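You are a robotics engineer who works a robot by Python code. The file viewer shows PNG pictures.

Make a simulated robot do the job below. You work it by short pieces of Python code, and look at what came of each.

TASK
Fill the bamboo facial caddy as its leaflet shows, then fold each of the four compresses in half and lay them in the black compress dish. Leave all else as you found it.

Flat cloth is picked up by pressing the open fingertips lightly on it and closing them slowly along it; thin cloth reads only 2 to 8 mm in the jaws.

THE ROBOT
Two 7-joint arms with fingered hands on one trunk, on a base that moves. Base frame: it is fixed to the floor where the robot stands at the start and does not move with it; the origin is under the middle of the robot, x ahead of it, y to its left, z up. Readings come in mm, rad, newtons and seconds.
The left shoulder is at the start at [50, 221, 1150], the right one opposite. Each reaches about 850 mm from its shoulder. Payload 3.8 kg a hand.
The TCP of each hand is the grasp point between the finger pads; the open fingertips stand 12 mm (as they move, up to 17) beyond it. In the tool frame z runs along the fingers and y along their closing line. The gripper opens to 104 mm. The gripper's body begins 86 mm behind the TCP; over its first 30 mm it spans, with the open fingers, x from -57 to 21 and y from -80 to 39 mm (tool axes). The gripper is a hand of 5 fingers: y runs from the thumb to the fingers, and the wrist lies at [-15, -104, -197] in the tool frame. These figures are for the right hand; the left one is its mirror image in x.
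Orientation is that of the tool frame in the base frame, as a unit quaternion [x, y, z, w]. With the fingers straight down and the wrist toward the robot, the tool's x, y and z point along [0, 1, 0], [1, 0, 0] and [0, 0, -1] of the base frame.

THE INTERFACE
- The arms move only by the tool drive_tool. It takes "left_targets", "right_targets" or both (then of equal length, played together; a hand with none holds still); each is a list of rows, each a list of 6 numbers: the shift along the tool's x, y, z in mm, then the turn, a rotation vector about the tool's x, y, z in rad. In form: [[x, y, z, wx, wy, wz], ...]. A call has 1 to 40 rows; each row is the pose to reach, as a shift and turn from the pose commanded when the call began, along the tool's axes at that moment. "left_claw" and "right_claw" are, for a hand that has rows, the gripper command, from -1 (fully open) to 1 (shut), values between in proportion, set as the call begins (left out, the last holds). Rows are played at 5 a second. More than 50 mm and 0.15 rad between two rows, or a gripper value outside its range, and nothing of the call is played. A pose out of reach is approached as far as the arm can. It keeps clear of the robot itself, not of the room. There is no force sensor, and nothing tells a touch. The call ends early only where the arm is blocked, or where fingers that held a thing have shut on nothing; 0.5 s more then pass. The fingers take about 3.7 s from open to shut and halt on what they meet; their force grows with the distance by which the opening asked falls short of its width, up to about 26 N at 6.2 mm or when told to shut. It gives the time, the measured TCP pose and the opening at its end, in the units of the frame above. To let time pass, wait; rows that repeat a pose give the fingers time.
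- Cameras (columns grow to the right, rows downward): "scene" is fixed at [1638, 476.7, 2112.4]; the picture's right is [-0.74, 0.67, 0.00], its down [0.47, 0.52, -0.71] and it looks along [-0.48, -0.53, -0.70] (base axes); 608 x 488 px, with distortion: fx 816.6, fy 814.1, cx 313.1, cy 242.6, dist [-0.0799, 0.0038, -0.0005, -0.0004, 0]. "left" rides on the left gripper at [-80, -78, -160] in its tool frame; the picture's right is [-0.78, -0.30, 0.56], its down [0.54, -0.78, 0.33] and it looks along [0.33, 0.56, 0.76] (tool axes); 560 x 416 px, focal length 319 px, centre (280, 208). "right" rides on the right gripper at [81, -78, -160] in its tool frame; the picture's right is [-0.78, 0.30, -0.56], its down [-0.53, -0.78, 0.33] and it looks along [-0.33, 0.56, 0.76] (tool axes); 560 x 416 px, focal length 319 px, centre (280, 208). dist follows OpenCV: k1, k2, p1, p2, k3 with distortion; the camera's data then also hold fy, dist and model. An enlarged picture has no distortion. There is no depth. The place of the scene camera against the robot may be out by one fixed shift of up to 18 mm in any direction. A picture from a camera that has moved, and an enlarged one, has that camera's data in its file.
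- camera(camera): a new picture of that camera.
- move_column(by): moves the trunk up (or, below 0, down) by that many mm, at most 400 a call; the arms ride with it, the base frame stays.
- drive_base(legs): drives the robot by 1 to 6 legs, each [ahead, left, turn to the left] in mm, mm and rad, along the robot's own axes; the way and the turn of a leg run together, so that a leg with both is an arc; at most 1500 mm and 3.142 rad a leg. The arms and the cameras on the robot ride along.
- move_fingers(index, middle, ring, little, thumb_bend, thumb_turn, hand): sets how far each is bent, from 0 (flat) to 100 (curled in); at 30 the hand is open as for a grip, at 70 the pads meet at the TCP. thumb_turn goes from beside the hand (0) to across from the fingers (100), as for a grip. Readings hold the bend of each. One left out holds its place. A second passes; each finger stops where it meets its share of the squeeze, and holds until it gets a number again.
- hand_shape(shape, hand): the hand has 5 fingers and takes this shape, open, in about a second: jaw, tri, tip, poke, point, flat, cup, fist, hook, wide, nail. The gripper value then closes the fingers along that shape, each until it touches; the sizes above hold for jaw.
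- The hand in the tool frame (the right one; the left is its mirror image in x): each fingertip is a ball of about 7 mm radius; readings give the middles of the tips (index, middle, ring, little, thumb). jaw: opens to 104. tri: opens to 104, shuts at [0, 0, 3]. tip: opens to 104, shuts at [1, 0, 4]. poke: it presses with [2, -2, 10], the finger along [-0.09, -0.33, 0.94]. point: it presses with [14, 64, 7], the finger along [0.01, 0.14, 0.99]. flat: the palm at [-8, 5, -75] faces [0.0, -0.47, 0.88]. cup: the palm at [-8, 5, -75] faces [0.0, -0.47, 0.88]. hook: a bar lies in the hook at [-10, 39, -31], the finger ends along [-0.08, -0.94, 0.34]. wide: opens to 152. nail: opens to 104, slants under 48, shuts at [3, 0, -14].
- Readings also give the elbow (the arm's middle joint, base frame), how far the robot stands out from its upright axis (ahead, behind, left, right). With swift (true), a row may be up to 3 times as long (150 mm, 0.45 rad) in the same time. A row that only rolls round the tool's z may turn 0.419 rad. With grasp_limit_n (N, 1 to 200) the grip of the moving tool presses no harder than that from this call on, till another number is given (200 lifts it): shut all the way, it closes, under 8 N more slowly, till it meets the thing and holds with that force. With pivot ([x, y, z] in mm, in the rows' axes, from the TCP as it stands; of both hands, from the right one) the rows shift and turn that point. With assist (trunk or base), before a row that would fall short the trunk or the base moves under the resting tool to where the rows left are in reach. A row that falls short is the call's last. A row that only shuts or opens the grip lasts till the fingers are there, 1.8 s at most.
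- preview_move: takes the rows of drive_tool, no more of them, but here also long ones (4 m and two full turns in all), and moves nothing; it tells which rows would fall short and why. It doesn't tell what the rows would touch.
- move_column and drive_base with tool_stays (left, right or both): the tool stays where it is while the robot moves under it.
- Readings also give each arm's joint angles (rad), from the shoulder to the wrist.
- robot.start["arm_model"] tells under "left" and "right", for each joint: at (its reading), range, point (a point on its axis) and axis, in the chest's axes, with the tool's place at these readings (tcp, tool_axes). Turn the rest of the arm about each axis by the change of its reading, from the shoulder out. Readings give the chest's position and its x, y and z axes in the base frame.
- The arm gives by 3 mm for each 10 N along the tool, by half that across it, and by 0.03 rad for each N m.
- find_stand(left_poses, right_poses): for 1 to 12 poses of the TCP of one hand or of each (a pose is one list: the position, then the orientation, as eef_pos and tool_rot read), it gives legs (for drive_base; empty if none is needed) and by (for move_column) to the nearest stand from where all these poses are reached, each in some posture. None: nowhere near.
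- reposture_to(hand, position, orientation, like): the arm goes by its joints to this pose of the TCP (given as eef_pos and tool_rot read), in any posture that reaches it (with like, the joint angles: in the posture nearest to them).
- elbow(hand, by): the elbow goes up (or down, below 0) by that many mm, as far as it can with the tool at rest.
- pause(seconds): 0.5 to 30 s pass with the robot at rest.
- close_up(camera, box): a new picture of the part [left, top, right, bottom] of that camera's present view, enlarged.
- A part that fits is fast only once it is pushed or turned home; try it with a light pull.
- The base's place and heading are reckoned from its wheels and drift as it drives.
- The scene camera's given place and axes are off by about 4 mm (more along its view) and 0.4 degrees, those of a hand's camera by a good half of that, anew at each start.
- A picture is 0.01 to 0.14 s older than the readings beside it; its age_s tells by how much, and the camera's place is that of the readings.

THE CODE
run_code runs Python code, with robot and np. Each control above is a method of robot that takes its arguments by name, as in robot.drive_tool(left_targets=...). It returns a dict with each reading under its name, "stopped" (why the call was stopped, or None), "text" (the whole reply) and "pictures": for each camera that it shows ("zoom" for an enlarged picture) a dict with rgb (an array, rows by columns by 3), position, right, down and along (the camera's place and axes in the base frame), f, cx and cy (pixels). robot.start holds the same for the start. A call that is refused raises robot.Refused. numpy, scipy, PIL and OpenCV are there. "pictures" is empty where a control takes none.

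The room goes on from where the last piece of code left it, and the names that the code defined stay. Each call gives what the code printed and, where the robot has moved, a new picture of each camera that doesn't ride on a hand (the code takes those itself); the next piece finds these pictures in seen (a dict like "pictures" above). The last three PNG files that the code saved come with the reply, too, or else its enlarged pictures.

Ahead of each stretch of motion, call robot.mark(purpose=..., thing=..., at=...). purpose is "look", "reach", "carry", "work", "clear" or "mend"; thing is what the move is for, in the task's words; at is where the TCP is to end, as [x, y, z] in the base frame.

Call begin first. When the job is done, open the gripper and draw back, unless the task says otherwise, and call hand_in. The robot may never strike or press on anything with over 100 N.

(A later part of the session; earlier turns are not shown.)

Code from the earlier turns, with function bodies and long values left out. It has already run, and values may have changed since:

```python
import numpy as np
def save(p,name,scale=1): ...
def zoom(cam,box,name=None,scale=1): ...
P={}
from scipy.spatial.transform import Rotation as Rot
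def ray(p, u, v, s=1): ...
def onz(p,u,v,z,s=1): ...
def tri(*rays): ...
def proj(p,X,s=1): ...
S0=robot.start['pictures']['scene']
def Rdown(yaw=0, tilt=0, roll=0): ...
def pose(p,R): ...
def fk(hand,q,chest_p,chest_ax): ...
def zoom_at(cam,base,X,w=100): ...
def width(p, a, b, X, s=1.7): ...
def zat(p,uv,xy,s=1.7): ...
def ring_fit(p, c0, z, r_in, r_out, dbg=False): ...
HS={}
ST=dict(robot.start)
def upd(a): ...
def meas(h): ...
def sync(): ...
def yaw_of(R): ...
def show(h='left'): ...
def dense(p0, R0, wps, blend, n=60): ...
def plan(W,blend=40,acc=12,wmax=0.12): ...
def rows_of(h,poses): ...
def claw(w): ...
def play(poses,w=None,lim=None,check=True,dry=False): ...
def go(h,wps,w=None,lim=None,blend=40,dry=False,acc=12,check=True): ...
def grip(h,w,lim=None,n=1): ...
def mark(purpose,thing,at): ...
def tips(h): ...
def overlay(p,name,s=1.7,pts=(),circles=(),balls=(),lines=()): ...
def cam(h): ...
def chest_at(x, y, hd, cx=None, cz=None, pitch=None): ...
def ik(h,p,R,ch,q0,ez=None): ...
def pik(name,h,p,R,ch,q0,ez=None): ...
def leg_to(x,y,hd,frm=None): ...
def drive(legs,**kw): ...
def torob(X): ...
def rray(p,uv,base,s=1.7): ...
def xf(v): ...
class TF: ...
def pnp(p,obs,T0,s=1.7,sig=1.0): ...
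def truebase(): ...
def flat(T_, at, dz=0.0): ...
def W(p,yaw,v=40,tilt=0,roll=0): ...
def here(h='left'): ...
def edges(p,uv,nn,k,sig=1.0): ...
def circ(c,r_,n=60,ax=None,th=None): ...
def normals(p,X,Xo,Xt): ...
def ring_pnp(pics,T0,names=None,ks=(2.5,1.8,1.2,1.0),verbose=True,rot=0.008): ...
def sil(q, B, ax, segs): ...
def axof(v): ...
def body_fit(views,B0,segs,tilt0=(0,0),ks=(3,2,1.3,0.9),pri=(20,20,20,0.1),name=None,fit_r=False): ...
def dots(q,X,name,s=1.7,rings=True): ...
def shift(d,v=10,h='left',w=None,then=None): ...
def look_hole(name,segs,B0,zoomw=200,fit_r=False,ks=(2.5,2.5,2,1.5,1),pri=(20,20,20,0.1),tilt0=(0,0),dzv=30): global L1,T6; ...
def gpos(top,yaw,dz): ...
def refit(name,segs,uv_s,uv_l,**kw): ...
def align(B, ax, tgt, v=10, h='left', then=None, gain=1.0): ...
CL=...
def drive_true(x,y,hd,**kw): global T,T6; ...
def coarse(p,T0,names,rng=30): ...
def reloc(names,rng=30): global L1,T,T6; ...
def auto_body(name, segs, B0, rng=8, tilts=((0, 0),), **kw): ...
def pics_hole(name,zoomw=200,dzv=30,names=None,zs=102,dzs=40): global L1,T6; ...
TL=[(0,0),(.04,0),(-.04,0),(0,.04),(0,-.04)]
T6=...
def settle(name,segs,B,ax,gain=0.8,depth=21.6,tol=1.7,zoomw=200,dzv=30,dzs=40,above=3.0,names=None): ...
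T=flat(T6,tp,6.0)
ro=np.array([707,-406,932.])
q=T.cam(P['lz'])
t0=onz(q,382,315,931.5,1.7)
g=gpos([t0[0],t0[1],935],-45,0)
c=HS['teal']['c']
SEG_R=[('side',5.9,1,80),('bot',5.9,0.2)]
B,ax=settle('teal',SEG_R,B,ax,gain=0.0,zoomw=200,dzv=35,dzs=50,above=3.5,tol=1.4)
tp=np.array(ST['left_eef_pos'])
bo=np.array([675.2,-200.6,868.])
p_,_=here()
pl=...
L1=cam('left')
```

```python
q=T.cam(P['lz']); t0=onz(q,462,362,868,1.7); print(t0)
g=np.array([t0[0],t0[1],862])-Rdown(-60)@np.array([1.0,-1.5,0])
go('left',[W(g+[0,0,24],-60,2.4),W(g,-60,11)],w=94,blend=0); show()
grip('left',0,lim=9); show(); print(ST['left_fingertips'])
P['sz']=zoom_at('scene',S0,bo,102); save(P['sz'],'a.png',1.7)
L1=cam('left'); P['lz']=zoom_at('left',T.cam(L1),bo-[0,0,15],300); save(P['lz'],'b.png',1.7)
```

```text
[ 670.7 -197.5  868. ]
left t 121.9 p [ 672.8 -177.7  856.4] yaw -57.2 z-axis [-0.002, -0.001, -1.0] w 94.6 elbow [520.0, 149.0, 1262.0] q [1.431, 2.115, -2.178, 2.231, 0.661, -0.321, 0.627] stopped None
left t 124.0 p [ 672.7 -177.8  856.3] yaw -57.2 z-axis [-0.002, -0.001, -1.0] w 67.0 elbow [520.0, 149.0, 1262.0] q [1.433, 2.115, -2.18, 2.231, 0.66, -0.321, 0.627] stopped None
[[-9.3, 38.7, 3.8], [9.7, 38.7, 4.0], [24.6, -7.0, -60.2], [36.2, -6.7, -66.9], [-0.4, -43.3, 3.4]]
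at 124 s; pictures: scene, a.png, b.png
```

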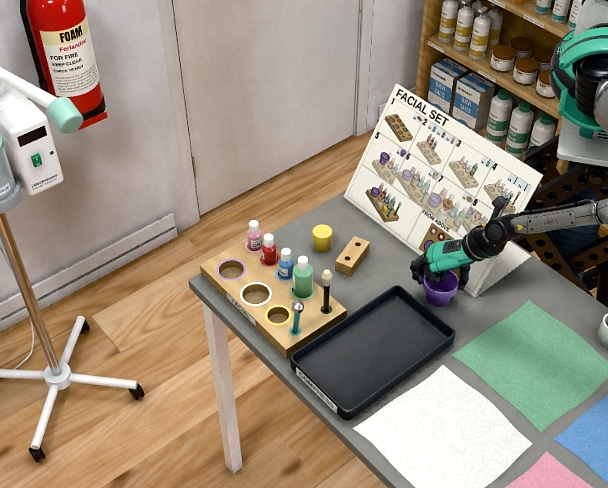

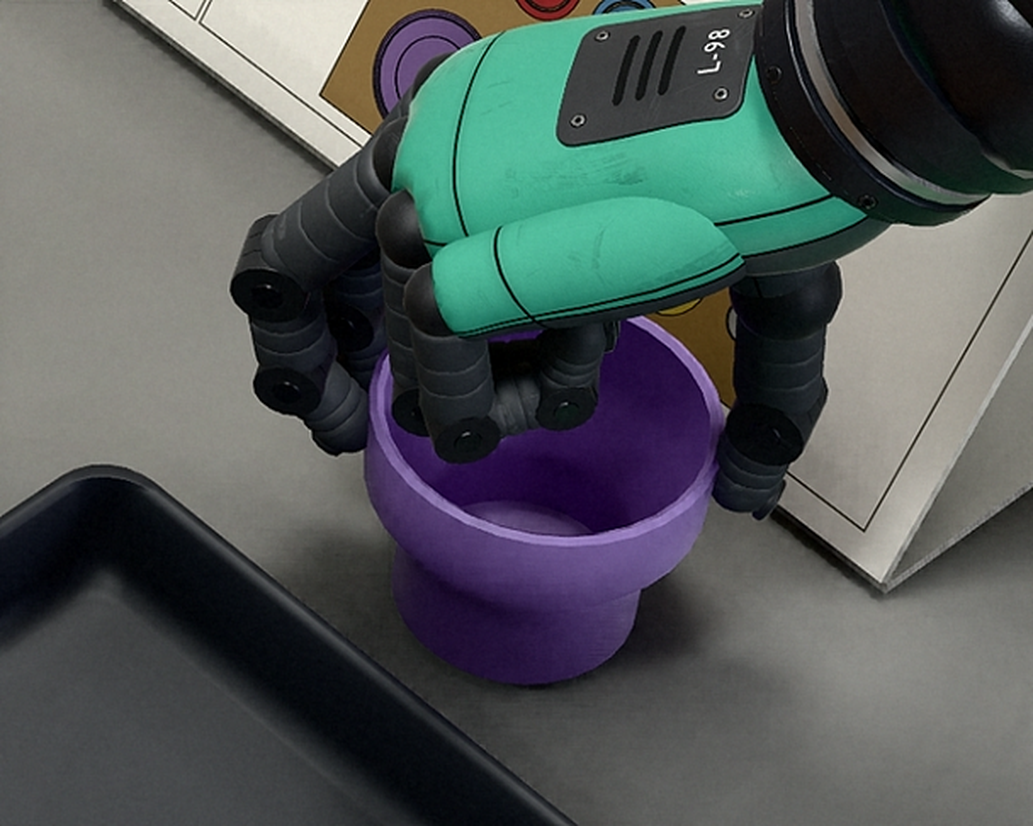

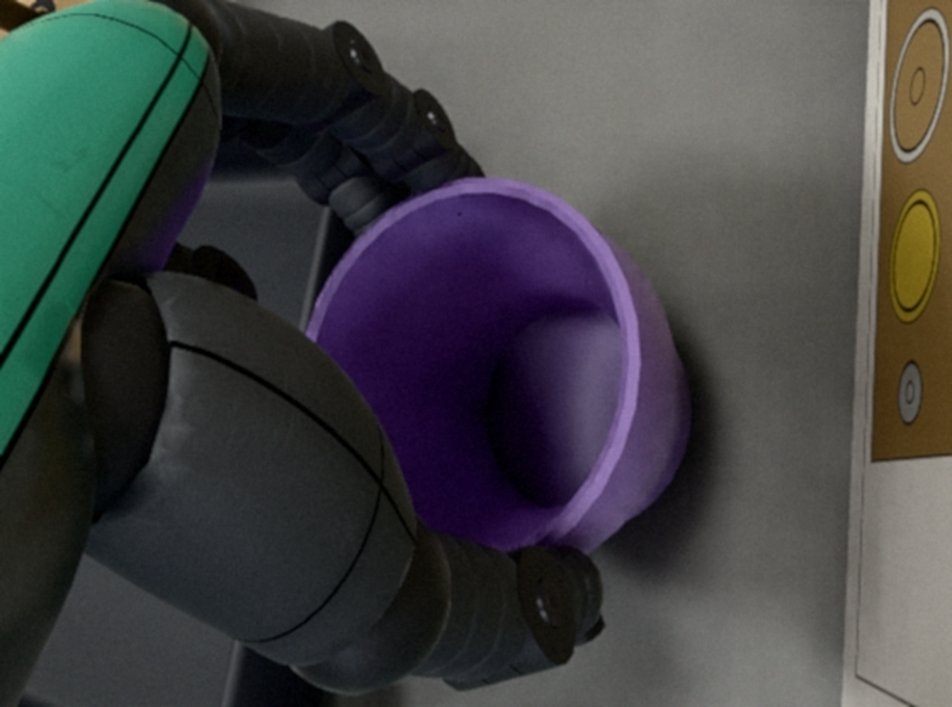

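```python
c=HS['purple']['c']
mark('carry','purple bowl',T.inv()(c+[0,0,27]))
go('left',[W(g+[0,0,70],-60,22),W([900,-185,1030],-32)],blend=50); show()
drive_true(186,-200,-84); show()
L1=cam('left'); overlay(T6.cam(L1),'c.png',s=1.7,circles=[(HS[k]['c'],HS[k]['do']/2) for k in HS])
```

```text
left t 126.8 p [ 901.4 -151.4 1024.3] yaw -29.2 z-axis [-0.002, -0.004, -1.0] w 67.4 elbow [566.0, 110.9, 1298.9] q [1.155, 1.969, -1.37, 1.731, 1.484, -0.702, 0.377] stopped None
base [187.1, -205.0, -1.395] stands [430.0, 360.0, 700.0, 540.0] chest [185.3, -185.5, 1257.0] stopped None
true base guess [np.float64(184.7), np.float64(-202.0), np.float64(-84.0)]
left t 128.9 p [ 878.4 -438.7 1024.3] yaw -52.4 z-axis [-0.001, -0.004, -1.0] w 67.0 elbow [673.0, -65.0, 1299.1] q [1.155, 1.969, -1.37, 1.733, 1.48, -0.702, 0.379] stopped None
at 129 s; pictures: scene, c.png
```

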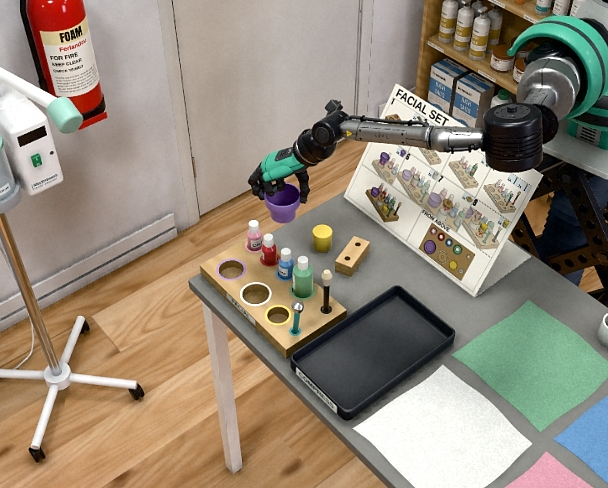

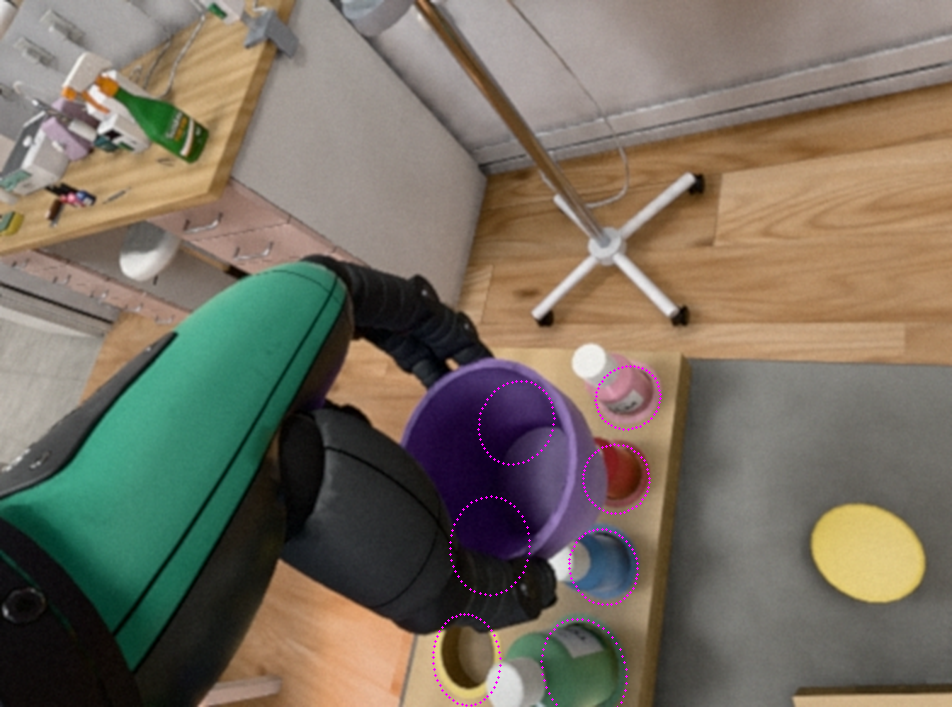

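```python
reloc(['pink','yellow','blue','red','green'],rng=6)
go('left',[W(c+[-6,2,150],-52),W(c+[0,-1.5,49+11],-52,18)],blend=35); show()
L1=cam('left'); P['lz']=zoom_at('left',T.cam(L1),c+[-10,0,10],260); P['sz']=zoom_at('scene',S0,c+[0,0,25],102)
overlay(T6.cam(P['lz']),'b.png',circles=[(HS[k]['c'],HS[k]['do']/2) for k in HS]); overlay(P['sz'],'a.png',circles=[(HS[k]['c'],HS[k]['do']/2) for k in HS])
overlay(T6.cam(L1),'c.png',circles=[(HS[k]['c'],HS[k]['do']/2) for k in HS])
```

```text
coarse [5. 0. 3.]
ring pnp n 185 med mm 0.14 d [-0.3 -6.8 -1.7] [0.35, 1.05, -0.03]
[np.float64(182.6), np.float64(-202.4), np.float64(-83.7)]
left t 131.4 p [ 985.8 -485.5  896.5] yaw -48.1 z-axis [-0.002, -0.001, -1.0] w 67.0 elbow [700.9, -193.9, 1220.0] q [0.998, 1.44, -1.422, 0.925, 1.817, -0.511, -0.021] stopped None
at 131 s; pictures: scene, b.png, a.png, c.png
```

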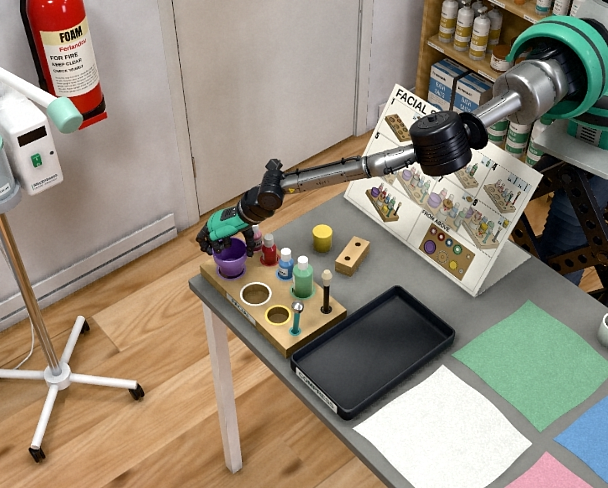

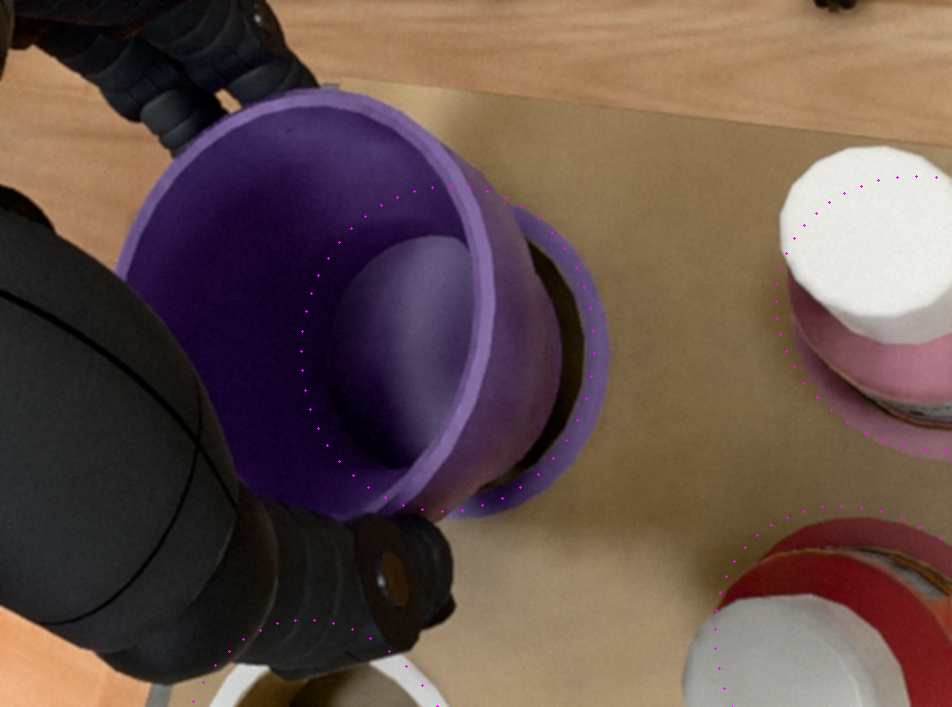

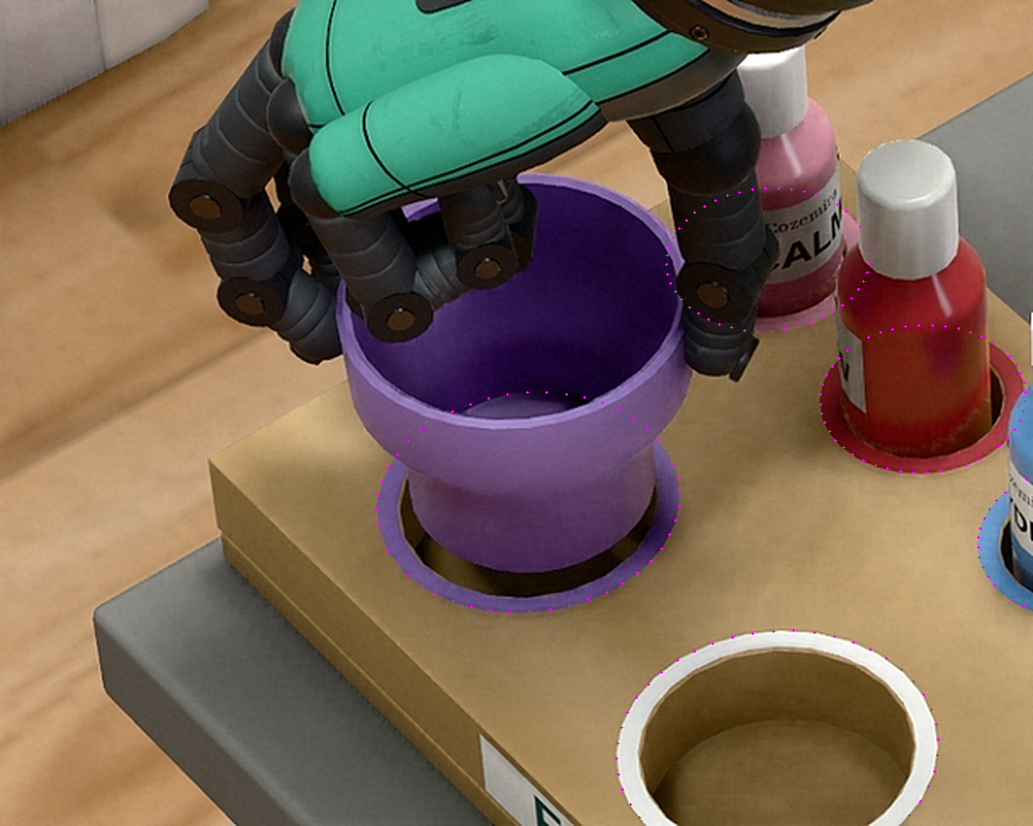

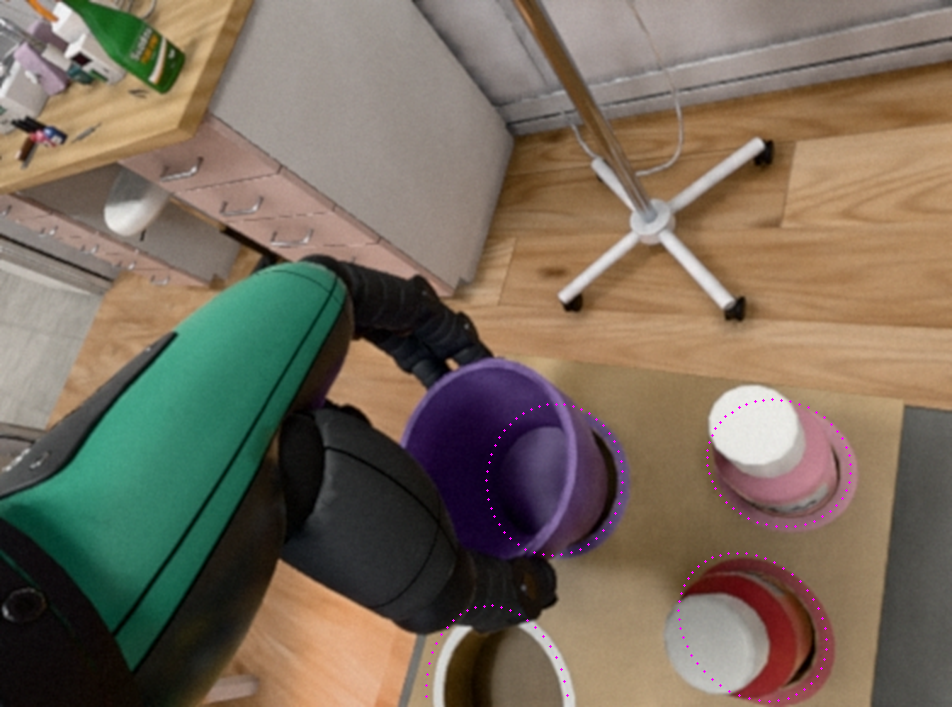

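```python
T6=ring_pnp([P['lz'],L1],coarse(L1,T6,['purple','white','pink','red'],6),names=['purple','white','pink','red'],ks=(2.5,2,1.5,1))
SEG_W=[[('side',25.9,1,12),('bot',25.9,0.3),('top',36.7,54.8),('side',36.3,42,53)],[('bot',25.9,0.3),('top',36.7,54.8),('bot',34.0,55)]]
B,ax=auto_body('purple',SEG_W,c+[0,0,10],rng=6,tilts=TL,ks=(2,1.5,1))
```

```text
coarse [3.5 3.  0. ]
ring pnp n 185 med mm 0.09 d [-1.  -0.5  3. ] [0.11, -0.14, 0.01]
coarse body 12.3 [ 960.6 -531.8  851. ] (0.04, 0)
body B [961.21, -531.72, 850.65] tilt deg [1.75, -0.42] dr 0.00 n [120, 151] med 0.16
off [-0.43, 2.05, 7.65] in hand [ -1.8   4.  -50.4]
at 131 s; pictures: a.png, b.png
```

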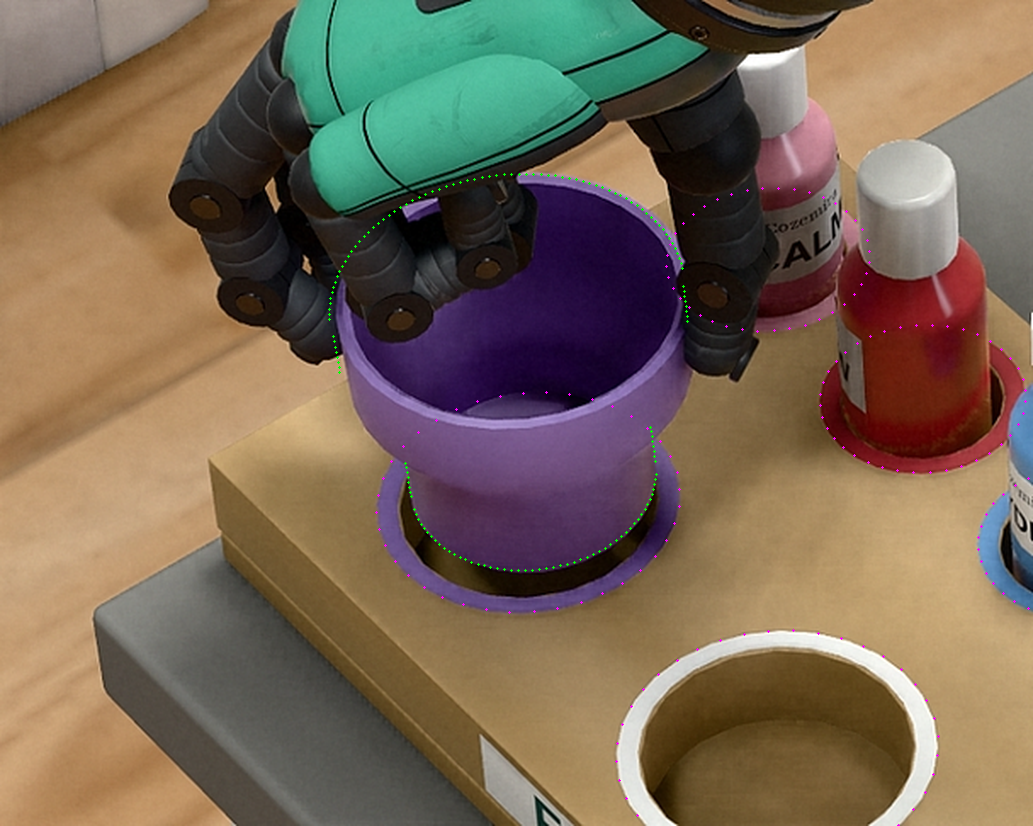

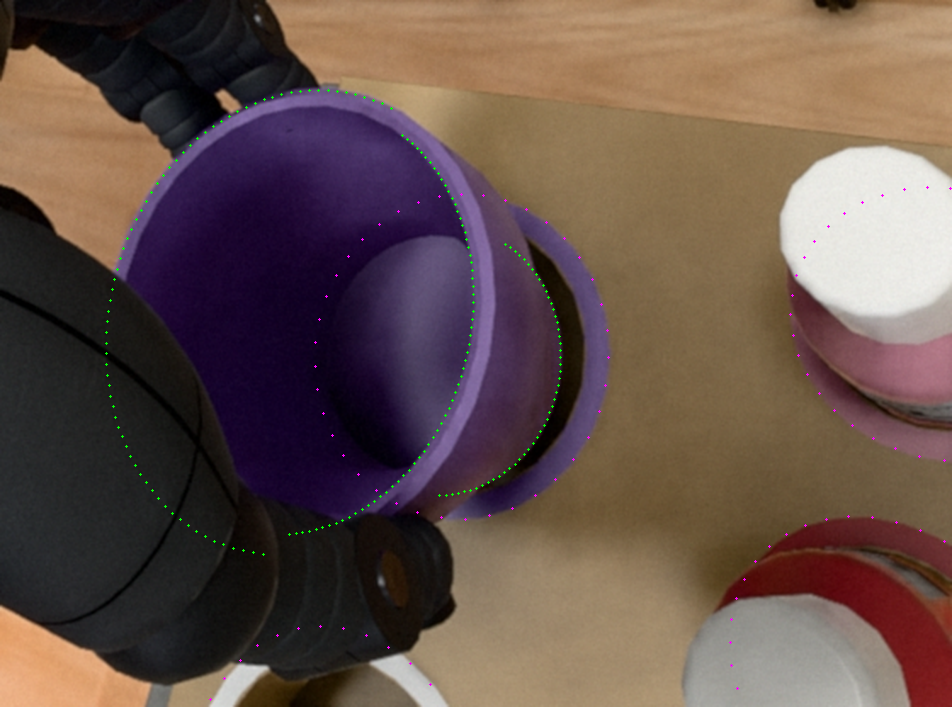

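```python
SEG_W=[[('side',25.9,1,12),('bot',25.9,0.3),('top',36.4,54.8)],[('bot',25.9,0.3),('top',36.4,54.8),('bot',34.0,55)]]
B,ax=settle('purple',SEG_W,B,ax,gain=0.6,zoomw=260,dzv=15,dzs=25,above=3.0,tol=1.6,names=['purple','white','pink','red'])
```

```text
ring pnp n 162 med mm 0.09 d [ 0.2 -0.3  0. ] [0.01, 0.08, 0.01]
body B [962.07, -532.77, 846.61] tilt deg [0.64, -0.47] dr 0.00 n [98, 154] med 0.13
off [0.43, 1.01, 3.61]
left t 133.4 p [ 985.2 -487.6  869. ] yaw -47.9 z-axis [0.018, 0.003, -1.0] w 67.4 elbow [698.1, -206.1, 1207.1] q [0.942, 1.381, -1.428, 0.864, 1.847, -0.445, -0.044] stopped None
meas-cmd [-0.5  0.9  1.9]
at 133 s; pictures: scene, a.png, b.png, c.png
```

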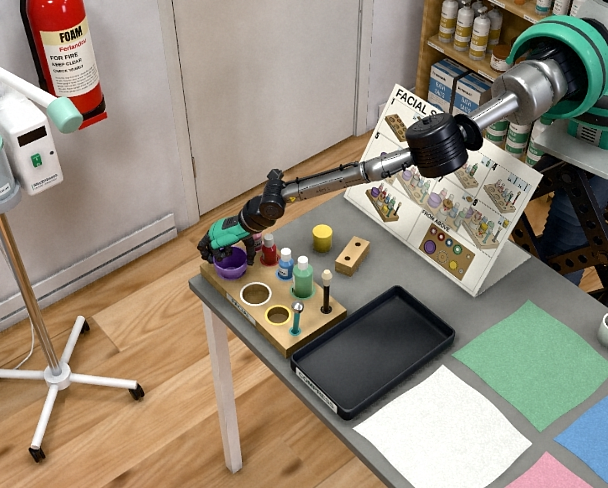

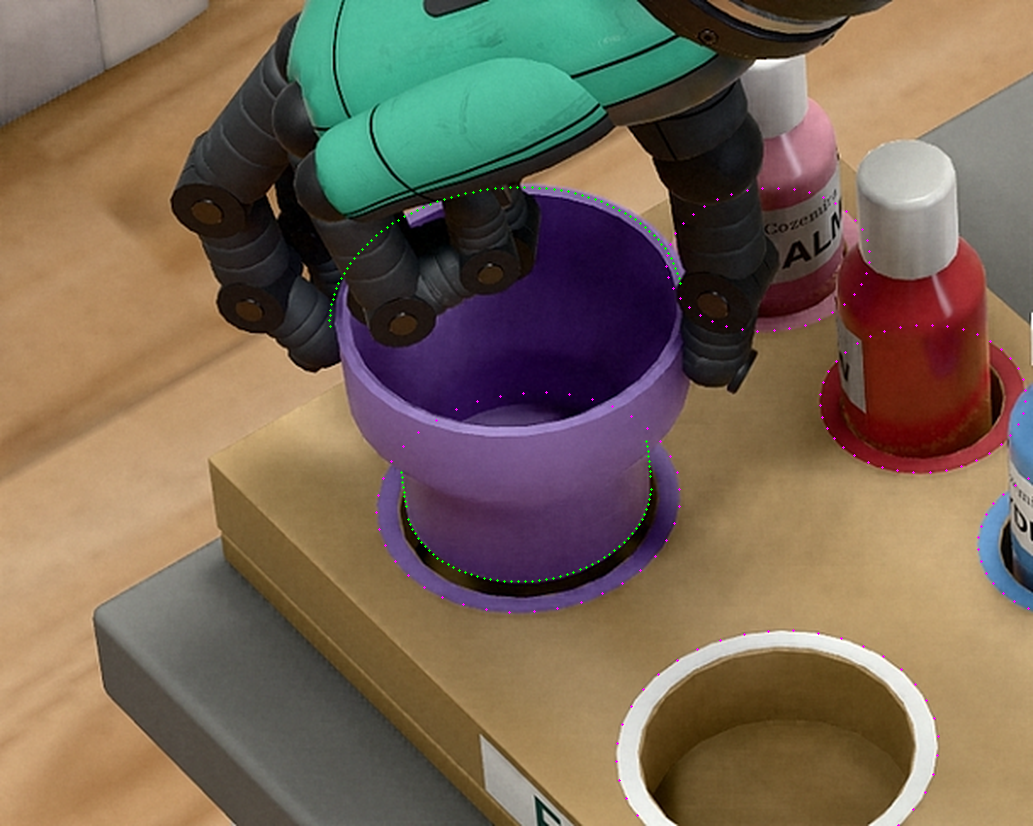

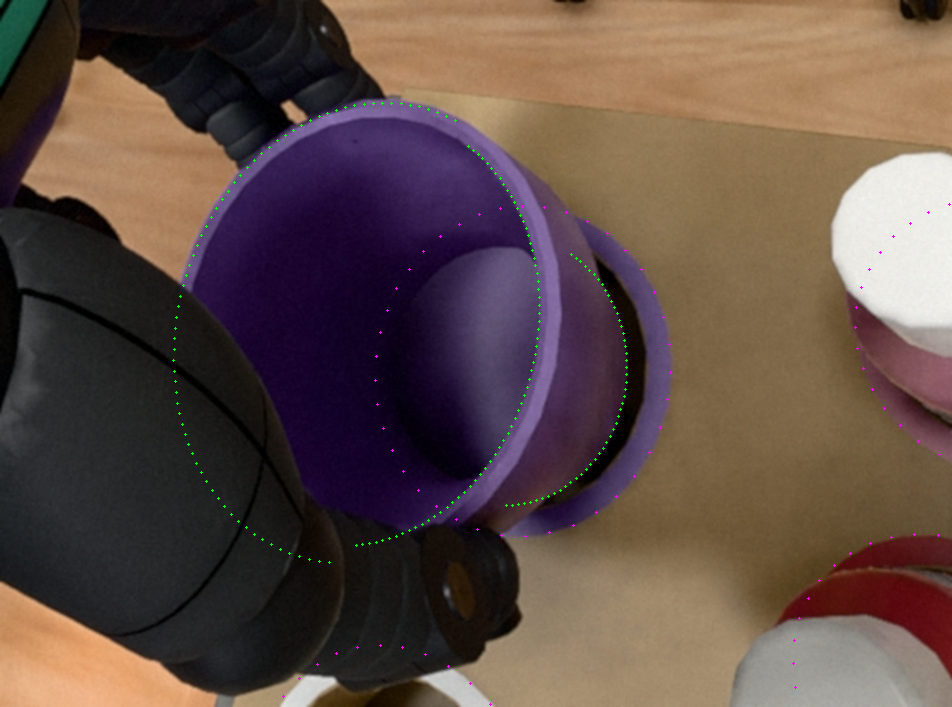

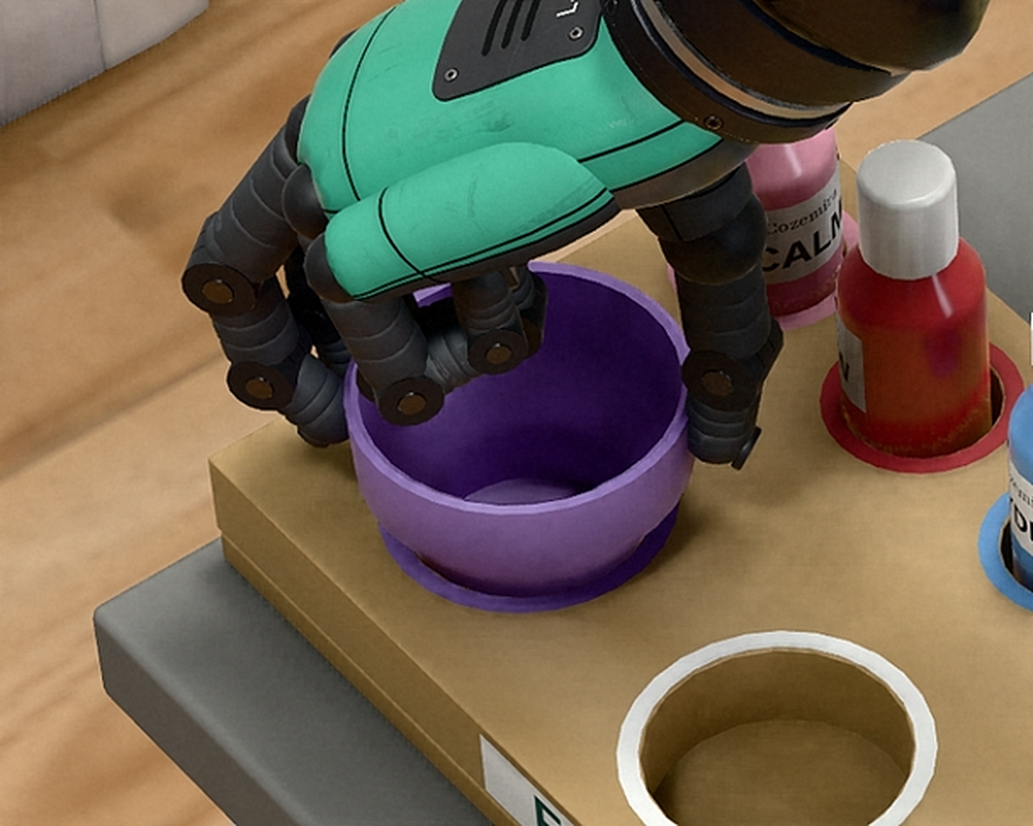

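```python
tp=np.array(ST['left_eef_pos'])
mark('clear','purple bowl',tp+[0,0,90])
grip('left',88)
p_,_=here()
go('left',[W([p_[0],p_[1],985],-52,25),W([810,-550,1030],-72)],w=76,blend=50,dry=True)
go('left',[W([p_[0],p_[1],925],-52,22)][:0]+[W([p_[0],p_[1],985],-52,25),W([810,-550,1030],-72)],blend=50); show()
mark('reach','white jar',[493,116,852])
drive_true(100,-205,-13); show()
L1=cam('left'); overlay(T.cam(L1),'a.png',pts=list(CL.values()))
P['sz']=zoom_at('scene',S0,[920,-440,870],150); save(P['sz'],'b.png',1.7)
```

```text
11 rows every row is in reach
left fingertips at the last pose, as now bent (base frame): [[846.0, -561.0, 1020.0], [863.0, -553.0, 1020.0], [857.0, -496.0, 1082.0], [867.0, -489.0, 1087.0], [816.0, -462.0, 1021.0]]
left t 137.7 p [ 835.7 -509.2 1024.2] yaw -68.0 z-axis [0.004, 0.003, -1.0] w 87.7 elbow [691.1, -106.0, 1277.0] q [1.21, 1.796, -1.342, 1.682, 1.546, -0.757, 0.147] stopped None
base [103.5, -209.3, -0.214] stands [490.0, 380.0, 650.0, 540.0] chest [85.8, -207.2, 1257.7] stopped None
true base guess [np.float64(99.0), np.float64(-203.5), np.float64(-12.8)]
left t 141.2 p [ 632.9  271.7 1024.2] yaw -0.3 z-axis [-0.003, 0.006, -1.0] w 87.7 elbow [204.0, 291.0, 1277.1] q [1.21, 1.794, -1.34, 1.681, 1.546, -0.757, 0.148] stopped None
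at 141 s; pictures: scene, a.png, b.png
```

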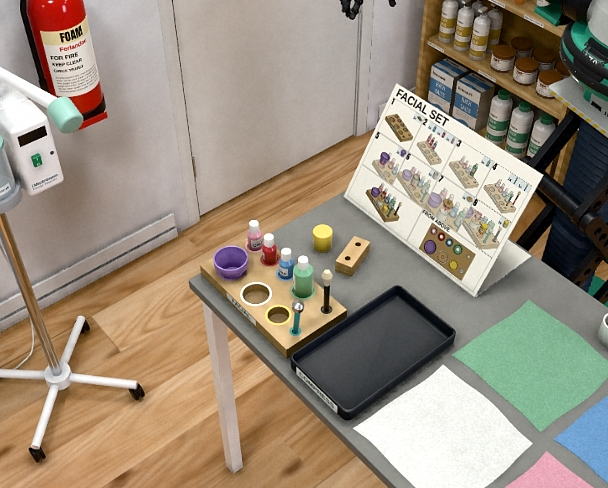

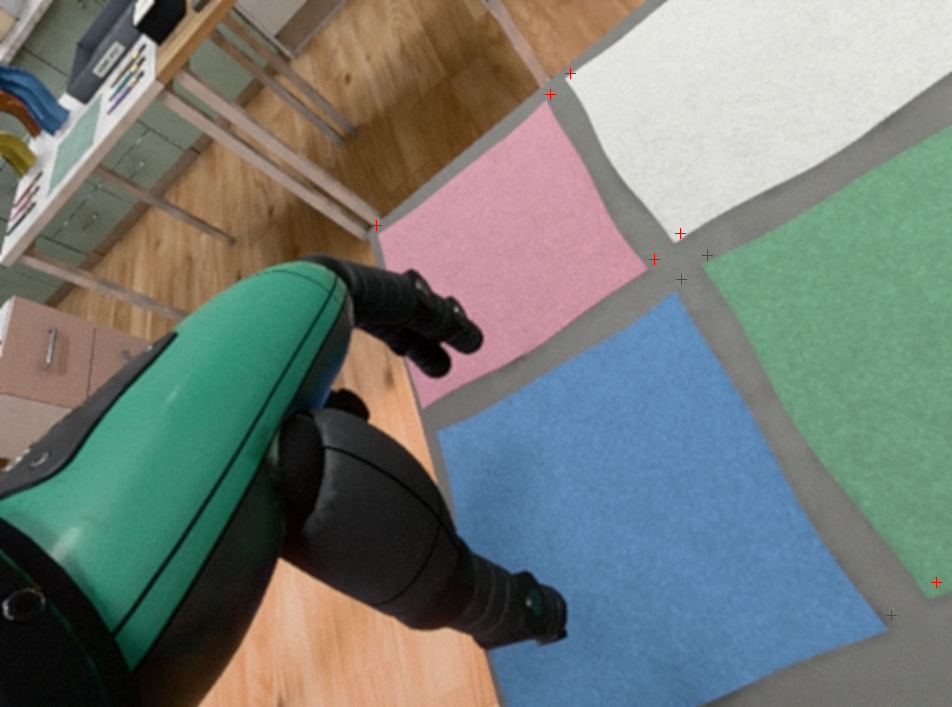

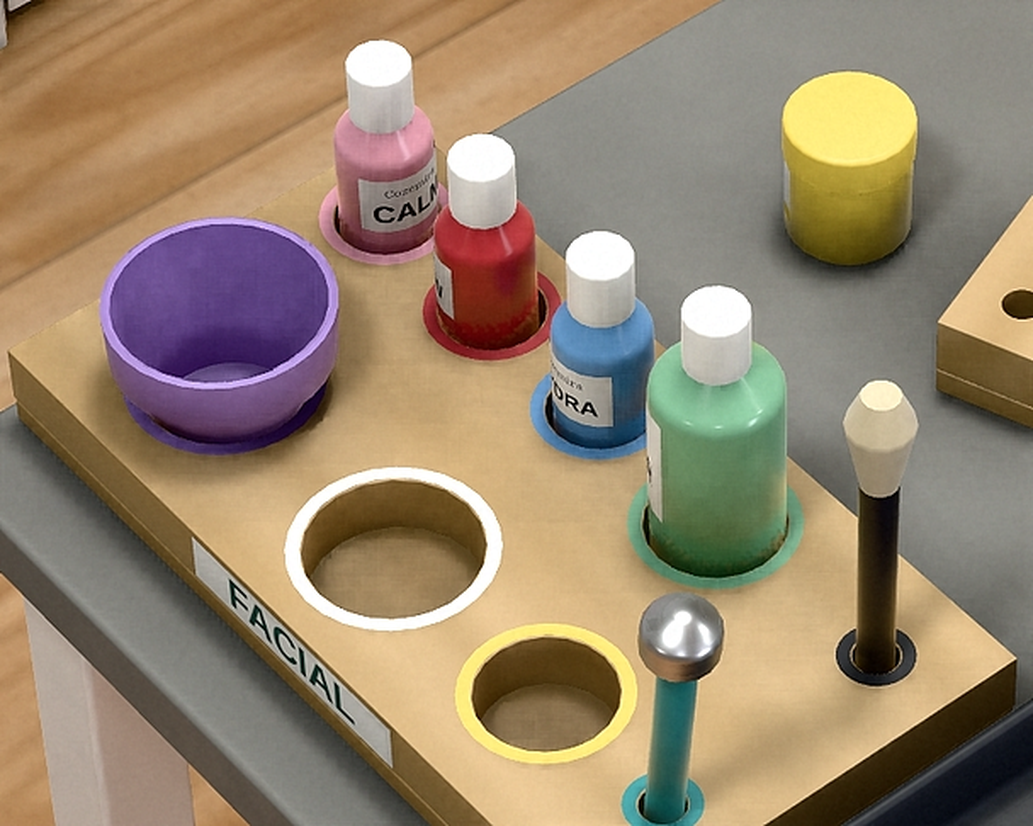

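```python
T6=pnp(L1,[(CL['g3'],(703,265)),(CL['w3'],(675,242)),(CL['b'],(677,291)),(CL['p'],(649,270)),(CL['w4'],(566,82)),(CL['p2'],(547,102)),(CL['g4'],(929,598)),(CL['b2'],(889,631))],T)
q=T6.cam(L1); CL['p3']=onz(q,379,232,814,1.7); CL['p4']=onz(q,421,408,814,1.7); CL['b3']=onz(q,438,431,814,1.7); print(CL['p3'],CL['p4'],CL['b3'])
T=flat(T6,[550,150,900],6.0); print(truebase())
ja=np.array([493,114,863.])
go('left',[W(ja+[25,25,85],-15),W(ja+[0,-1.5,36],-18,22)],w=76,blend=30); show()
L1=cam('left'); P['lz']=zoom_at('left',T.cam(L1),ja-[0,0,15],240)
overlay(T.cam(P['lz']),'b.png',circles=[(ja,27),(np.r_[ja[:2],813],27)],balls=[(T(t),7) for t in tips('left')])
P['sz']=zoom_at('scene',S0,ja,102); overlay(P['sz'],'a.png',circles=[(ja,27),(np.r_[ja[:2],813],27)])
```

```text
pnp res px [-0.4, 0.3, 0.7, 0.9, -0.0, -0.6, 0.6, -0.3, -0.1, -0.3, -0.6, 0.3, 1.2, -0.1, -1.4, -0.0] d [ 4.8 -6.3 -0.5] [-0.17, 0.01, -0.04]
[1064.3  406.1  814. ] [821.7 421.7 814. ] [790.2 411.7 814. ]
[np.float64(102.8), np.float64(-208.4), np.float64(-13.0)]
left t 143.8 p [489.9 115.1 893.3] yaw -17.1 z-axis [-0.002, -0.001, -1.0] w 76.2 elbow [161.9, 292.0, 1284.1] q [1.169, 1.932, -1.81, 2.257, 0.726, -0.396, 0.745] stopped None
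at 144 s; pictures: scene, b.png, a.png
```

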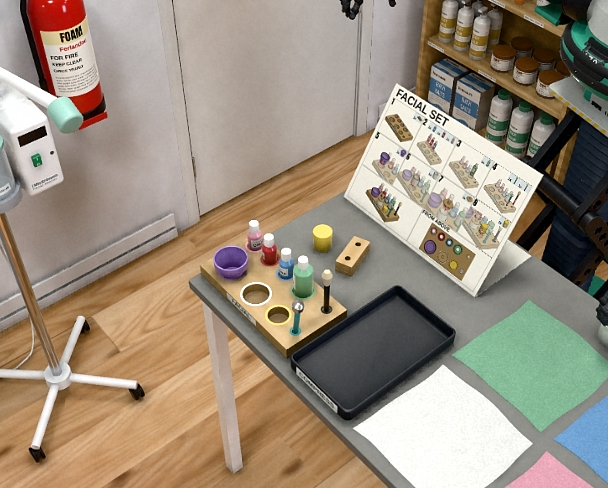

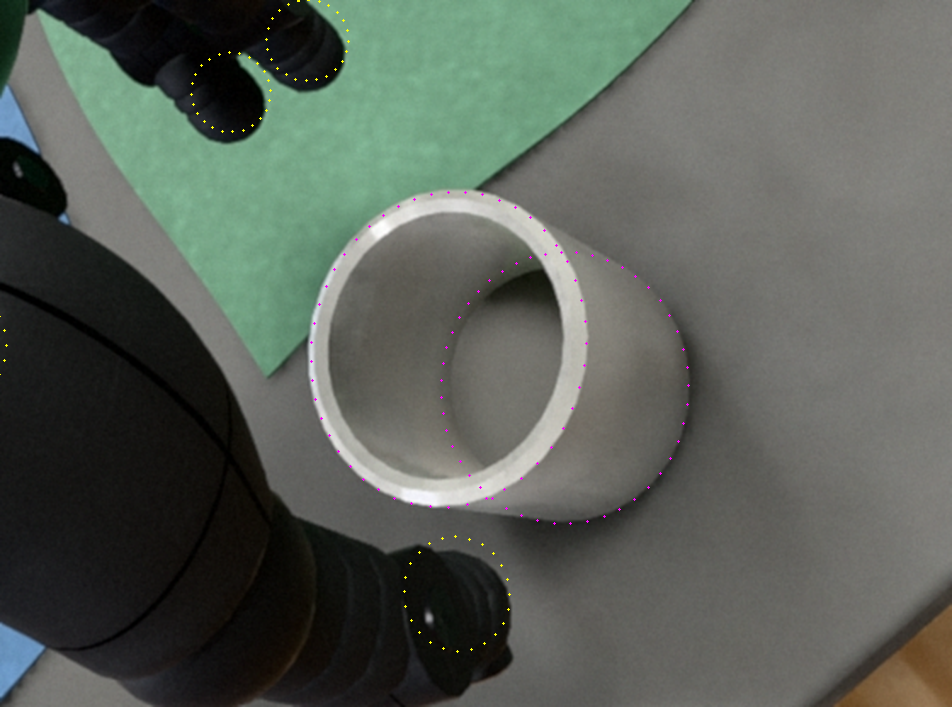

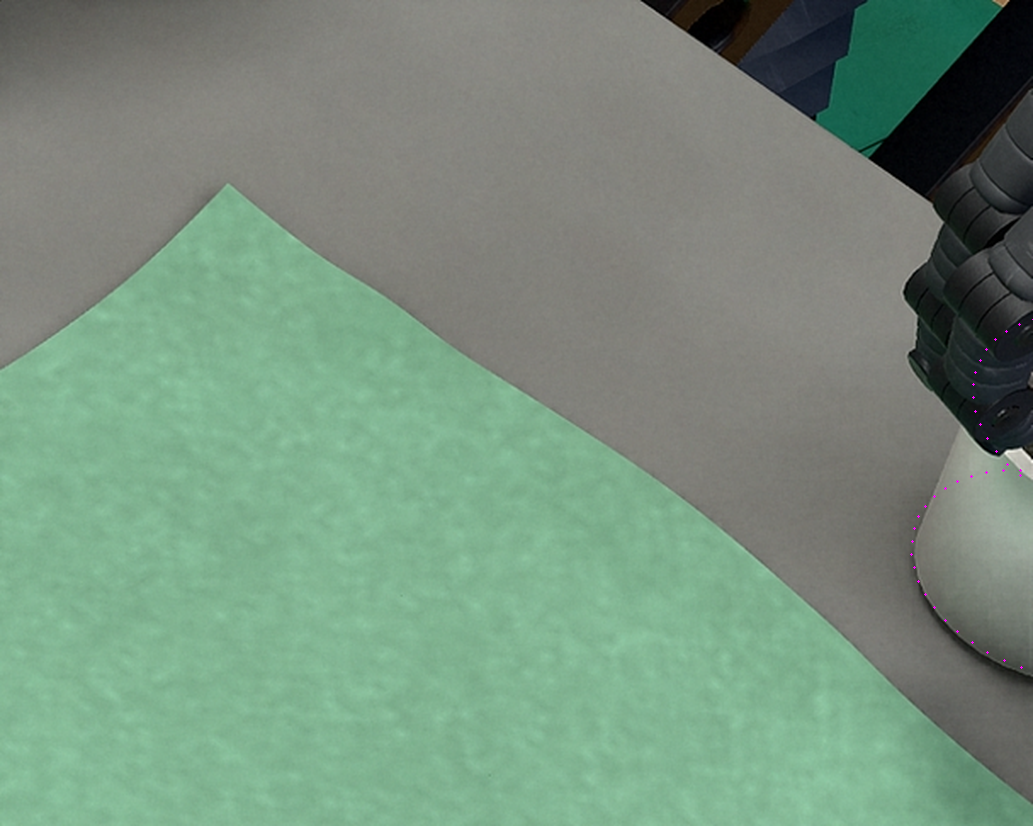

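```python
g=np.array([493,113.8,858])-Rdown(-18)@np.array([1.0,-2.0,0])
go('left',[W(g,-18,13)]); grip('left',0,lim=12); show(); print(ST['left_fingertips'])
c=HS['white']['c']
mark('carry','white jar',T.inv()(c+[0,0,23]))
go('left',[W(g+[0,0,70],-18,22),W([625,345,1030],8)],blend=50); show()
tb=truebase(); d=Rot.from_euler('z',-tb[2],degrees=True).apply(T(ST['left_eef_pos'])-[tb[0],tb[1],0]); print(d,Rot.from_euler('z',-74,degrees=True).apply(d)+[178,-200,0])
L1=cam('left'); save(L1,'a.png',1.7)
print(leg_to(178,-200,-74,frm=[tb[0],tb[1],np.radians(tb[2])]))
```

```text
left t 146.8 p [491.6 115.4 852.3] yaw -17.0 z-axis [-0.002, -0.001, -1.0] w 44.6 elbow [184.0, 293.1, 1263.9] q [1.244, 1.834, -1.979, 2.162, 0.492, -0.353, 0.944] stopped None
[[-8.6, 27.6, 5.0], [8.6, 29.2, 3.9], [24.8, -7.0, -60.2], [36.1, -8.5, -65.5], [-0.2, -32.8, 2.7]]
left t 149.9 p [ 619.3  349.9 1023.9] yaw 8.8 z-axis [-0.001, -0.004, -1.0] w 44.3 elbow [196.0, 290.9, 1284.8] q [1.127, 1.834, -1.312, 1.525, 1.651, -0.721, 0.093] stopped None
[ 385.   656.1 1029.9] [ 914.8 -389.2 1029.9]
[51.29587457486787, 60.67915480168733, -1.064650843716541]
at 150 s; pictures: scene, a.png
```

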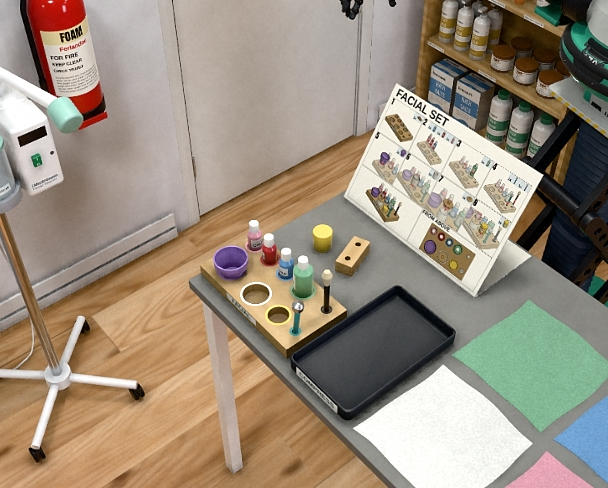

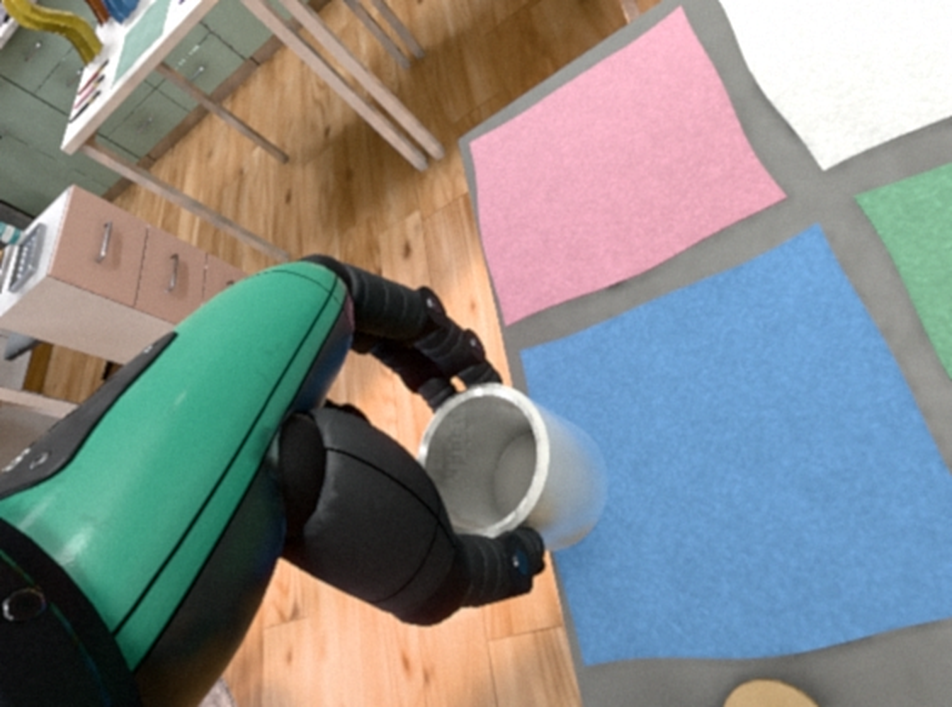

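```python
CL['b4']=onz(T6.cam(L1),587,664,814,1.7); print(CL['b4'],onz(T6.cam(L1),521,350,814,1.7))
drive_true(178,-200,-74); show()
reloc(['pink','white','green','yellow','blue','red','teal','black'],rng=20)
```

```text
[553.7 424.2 814. ] [790.  412.2 814. ]
base [176.7, -203.2, -1.23] stands [440.0, 340.0, 720.0, 540.0] chest [172.0, -185.6, 1257.1] stopped None
true base guess [np.float64(176.1), np.float64(-205.0), np.float64(-74.0)]
left t 153.1 p [ 926.8 -344.2 1024.3] yaw -49.3 z-axis [0.001, -0.002, -1.0] w 44.8 elbow [652.9, -16.1, 1285.9] q [1.127, 1.838, -1.312, 1.529, 1.648, -0.717, 0.096] stopped None
coarse [ 8.6 -5.  13. ]
ring pnp n 319 med mm 0.14 d [10.3 -4.2  3.3] [0.03, 0.54, 1.8]
[np.float64(172.2), np.float64(-193.9), np.float64(-73.9)]
at 153 s; pictures: scene, c.png
```

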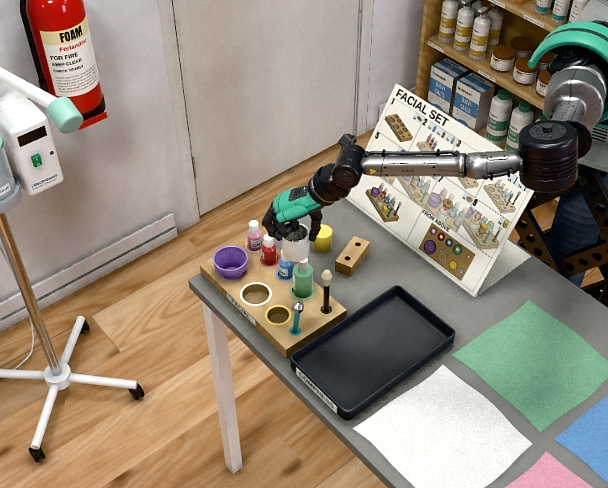

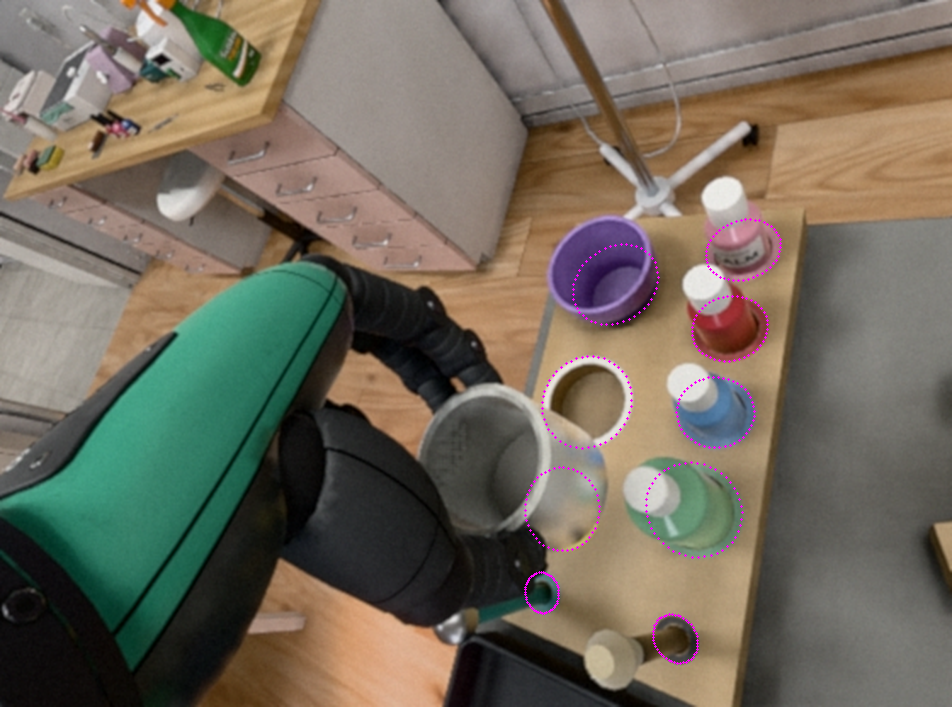

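```python
go('left',[W(c+[-2,0,175],-50),W(c+[1,-3,45+12],-50,20)],blend=35); show()
SEG_J=[[('side',27,1,45),('bot',27,0.3),('top',27,49.8)],[('side',27,1,45),('bot',27,0.3),('top',27,49.8),('bot',23,50)]]
L1=cam('left'); T6=coarse(L1,T6,['white','blue','red','green','yellow'],5)
pics_hole('white',zoomw=260,dzv=15,dzs=25)
B,ax=auto_body('white',SEG_J,c+[0,0,10],rng=6,tilts=TL,ks=(2,1.5,1))
```

```text
left t 155.7 p [ 986.5 -407.   893.9] yaw -46.8 z-axis [0.0, 0.004, -1.0] w 44.8 elbow [682.1, -130.9, 1205.0] q [0.953, 1.346, -1.272, 0.916, 1.737, -0.567, -0.098] stopped None
coarse [ 5.8  2.5 -0.5]
ring pnp n 298 med mm 0.1 d [-1.1  0.8  1.6] [0.03, -0.18, -0.19]
coarse body 12.2 [ 968.  -441.8  853. ] (0, -0.04)
body B [967.5, -441.86, 852.37] tilt deg [1.51, -1.54] dr 0.00 n [123, 177] med 0.18
off [0.49, 1.94, 9.37] in hand [ -2.6   4.5 -46.7]
at 156 s; pictures: scene, a.png, b.png
```

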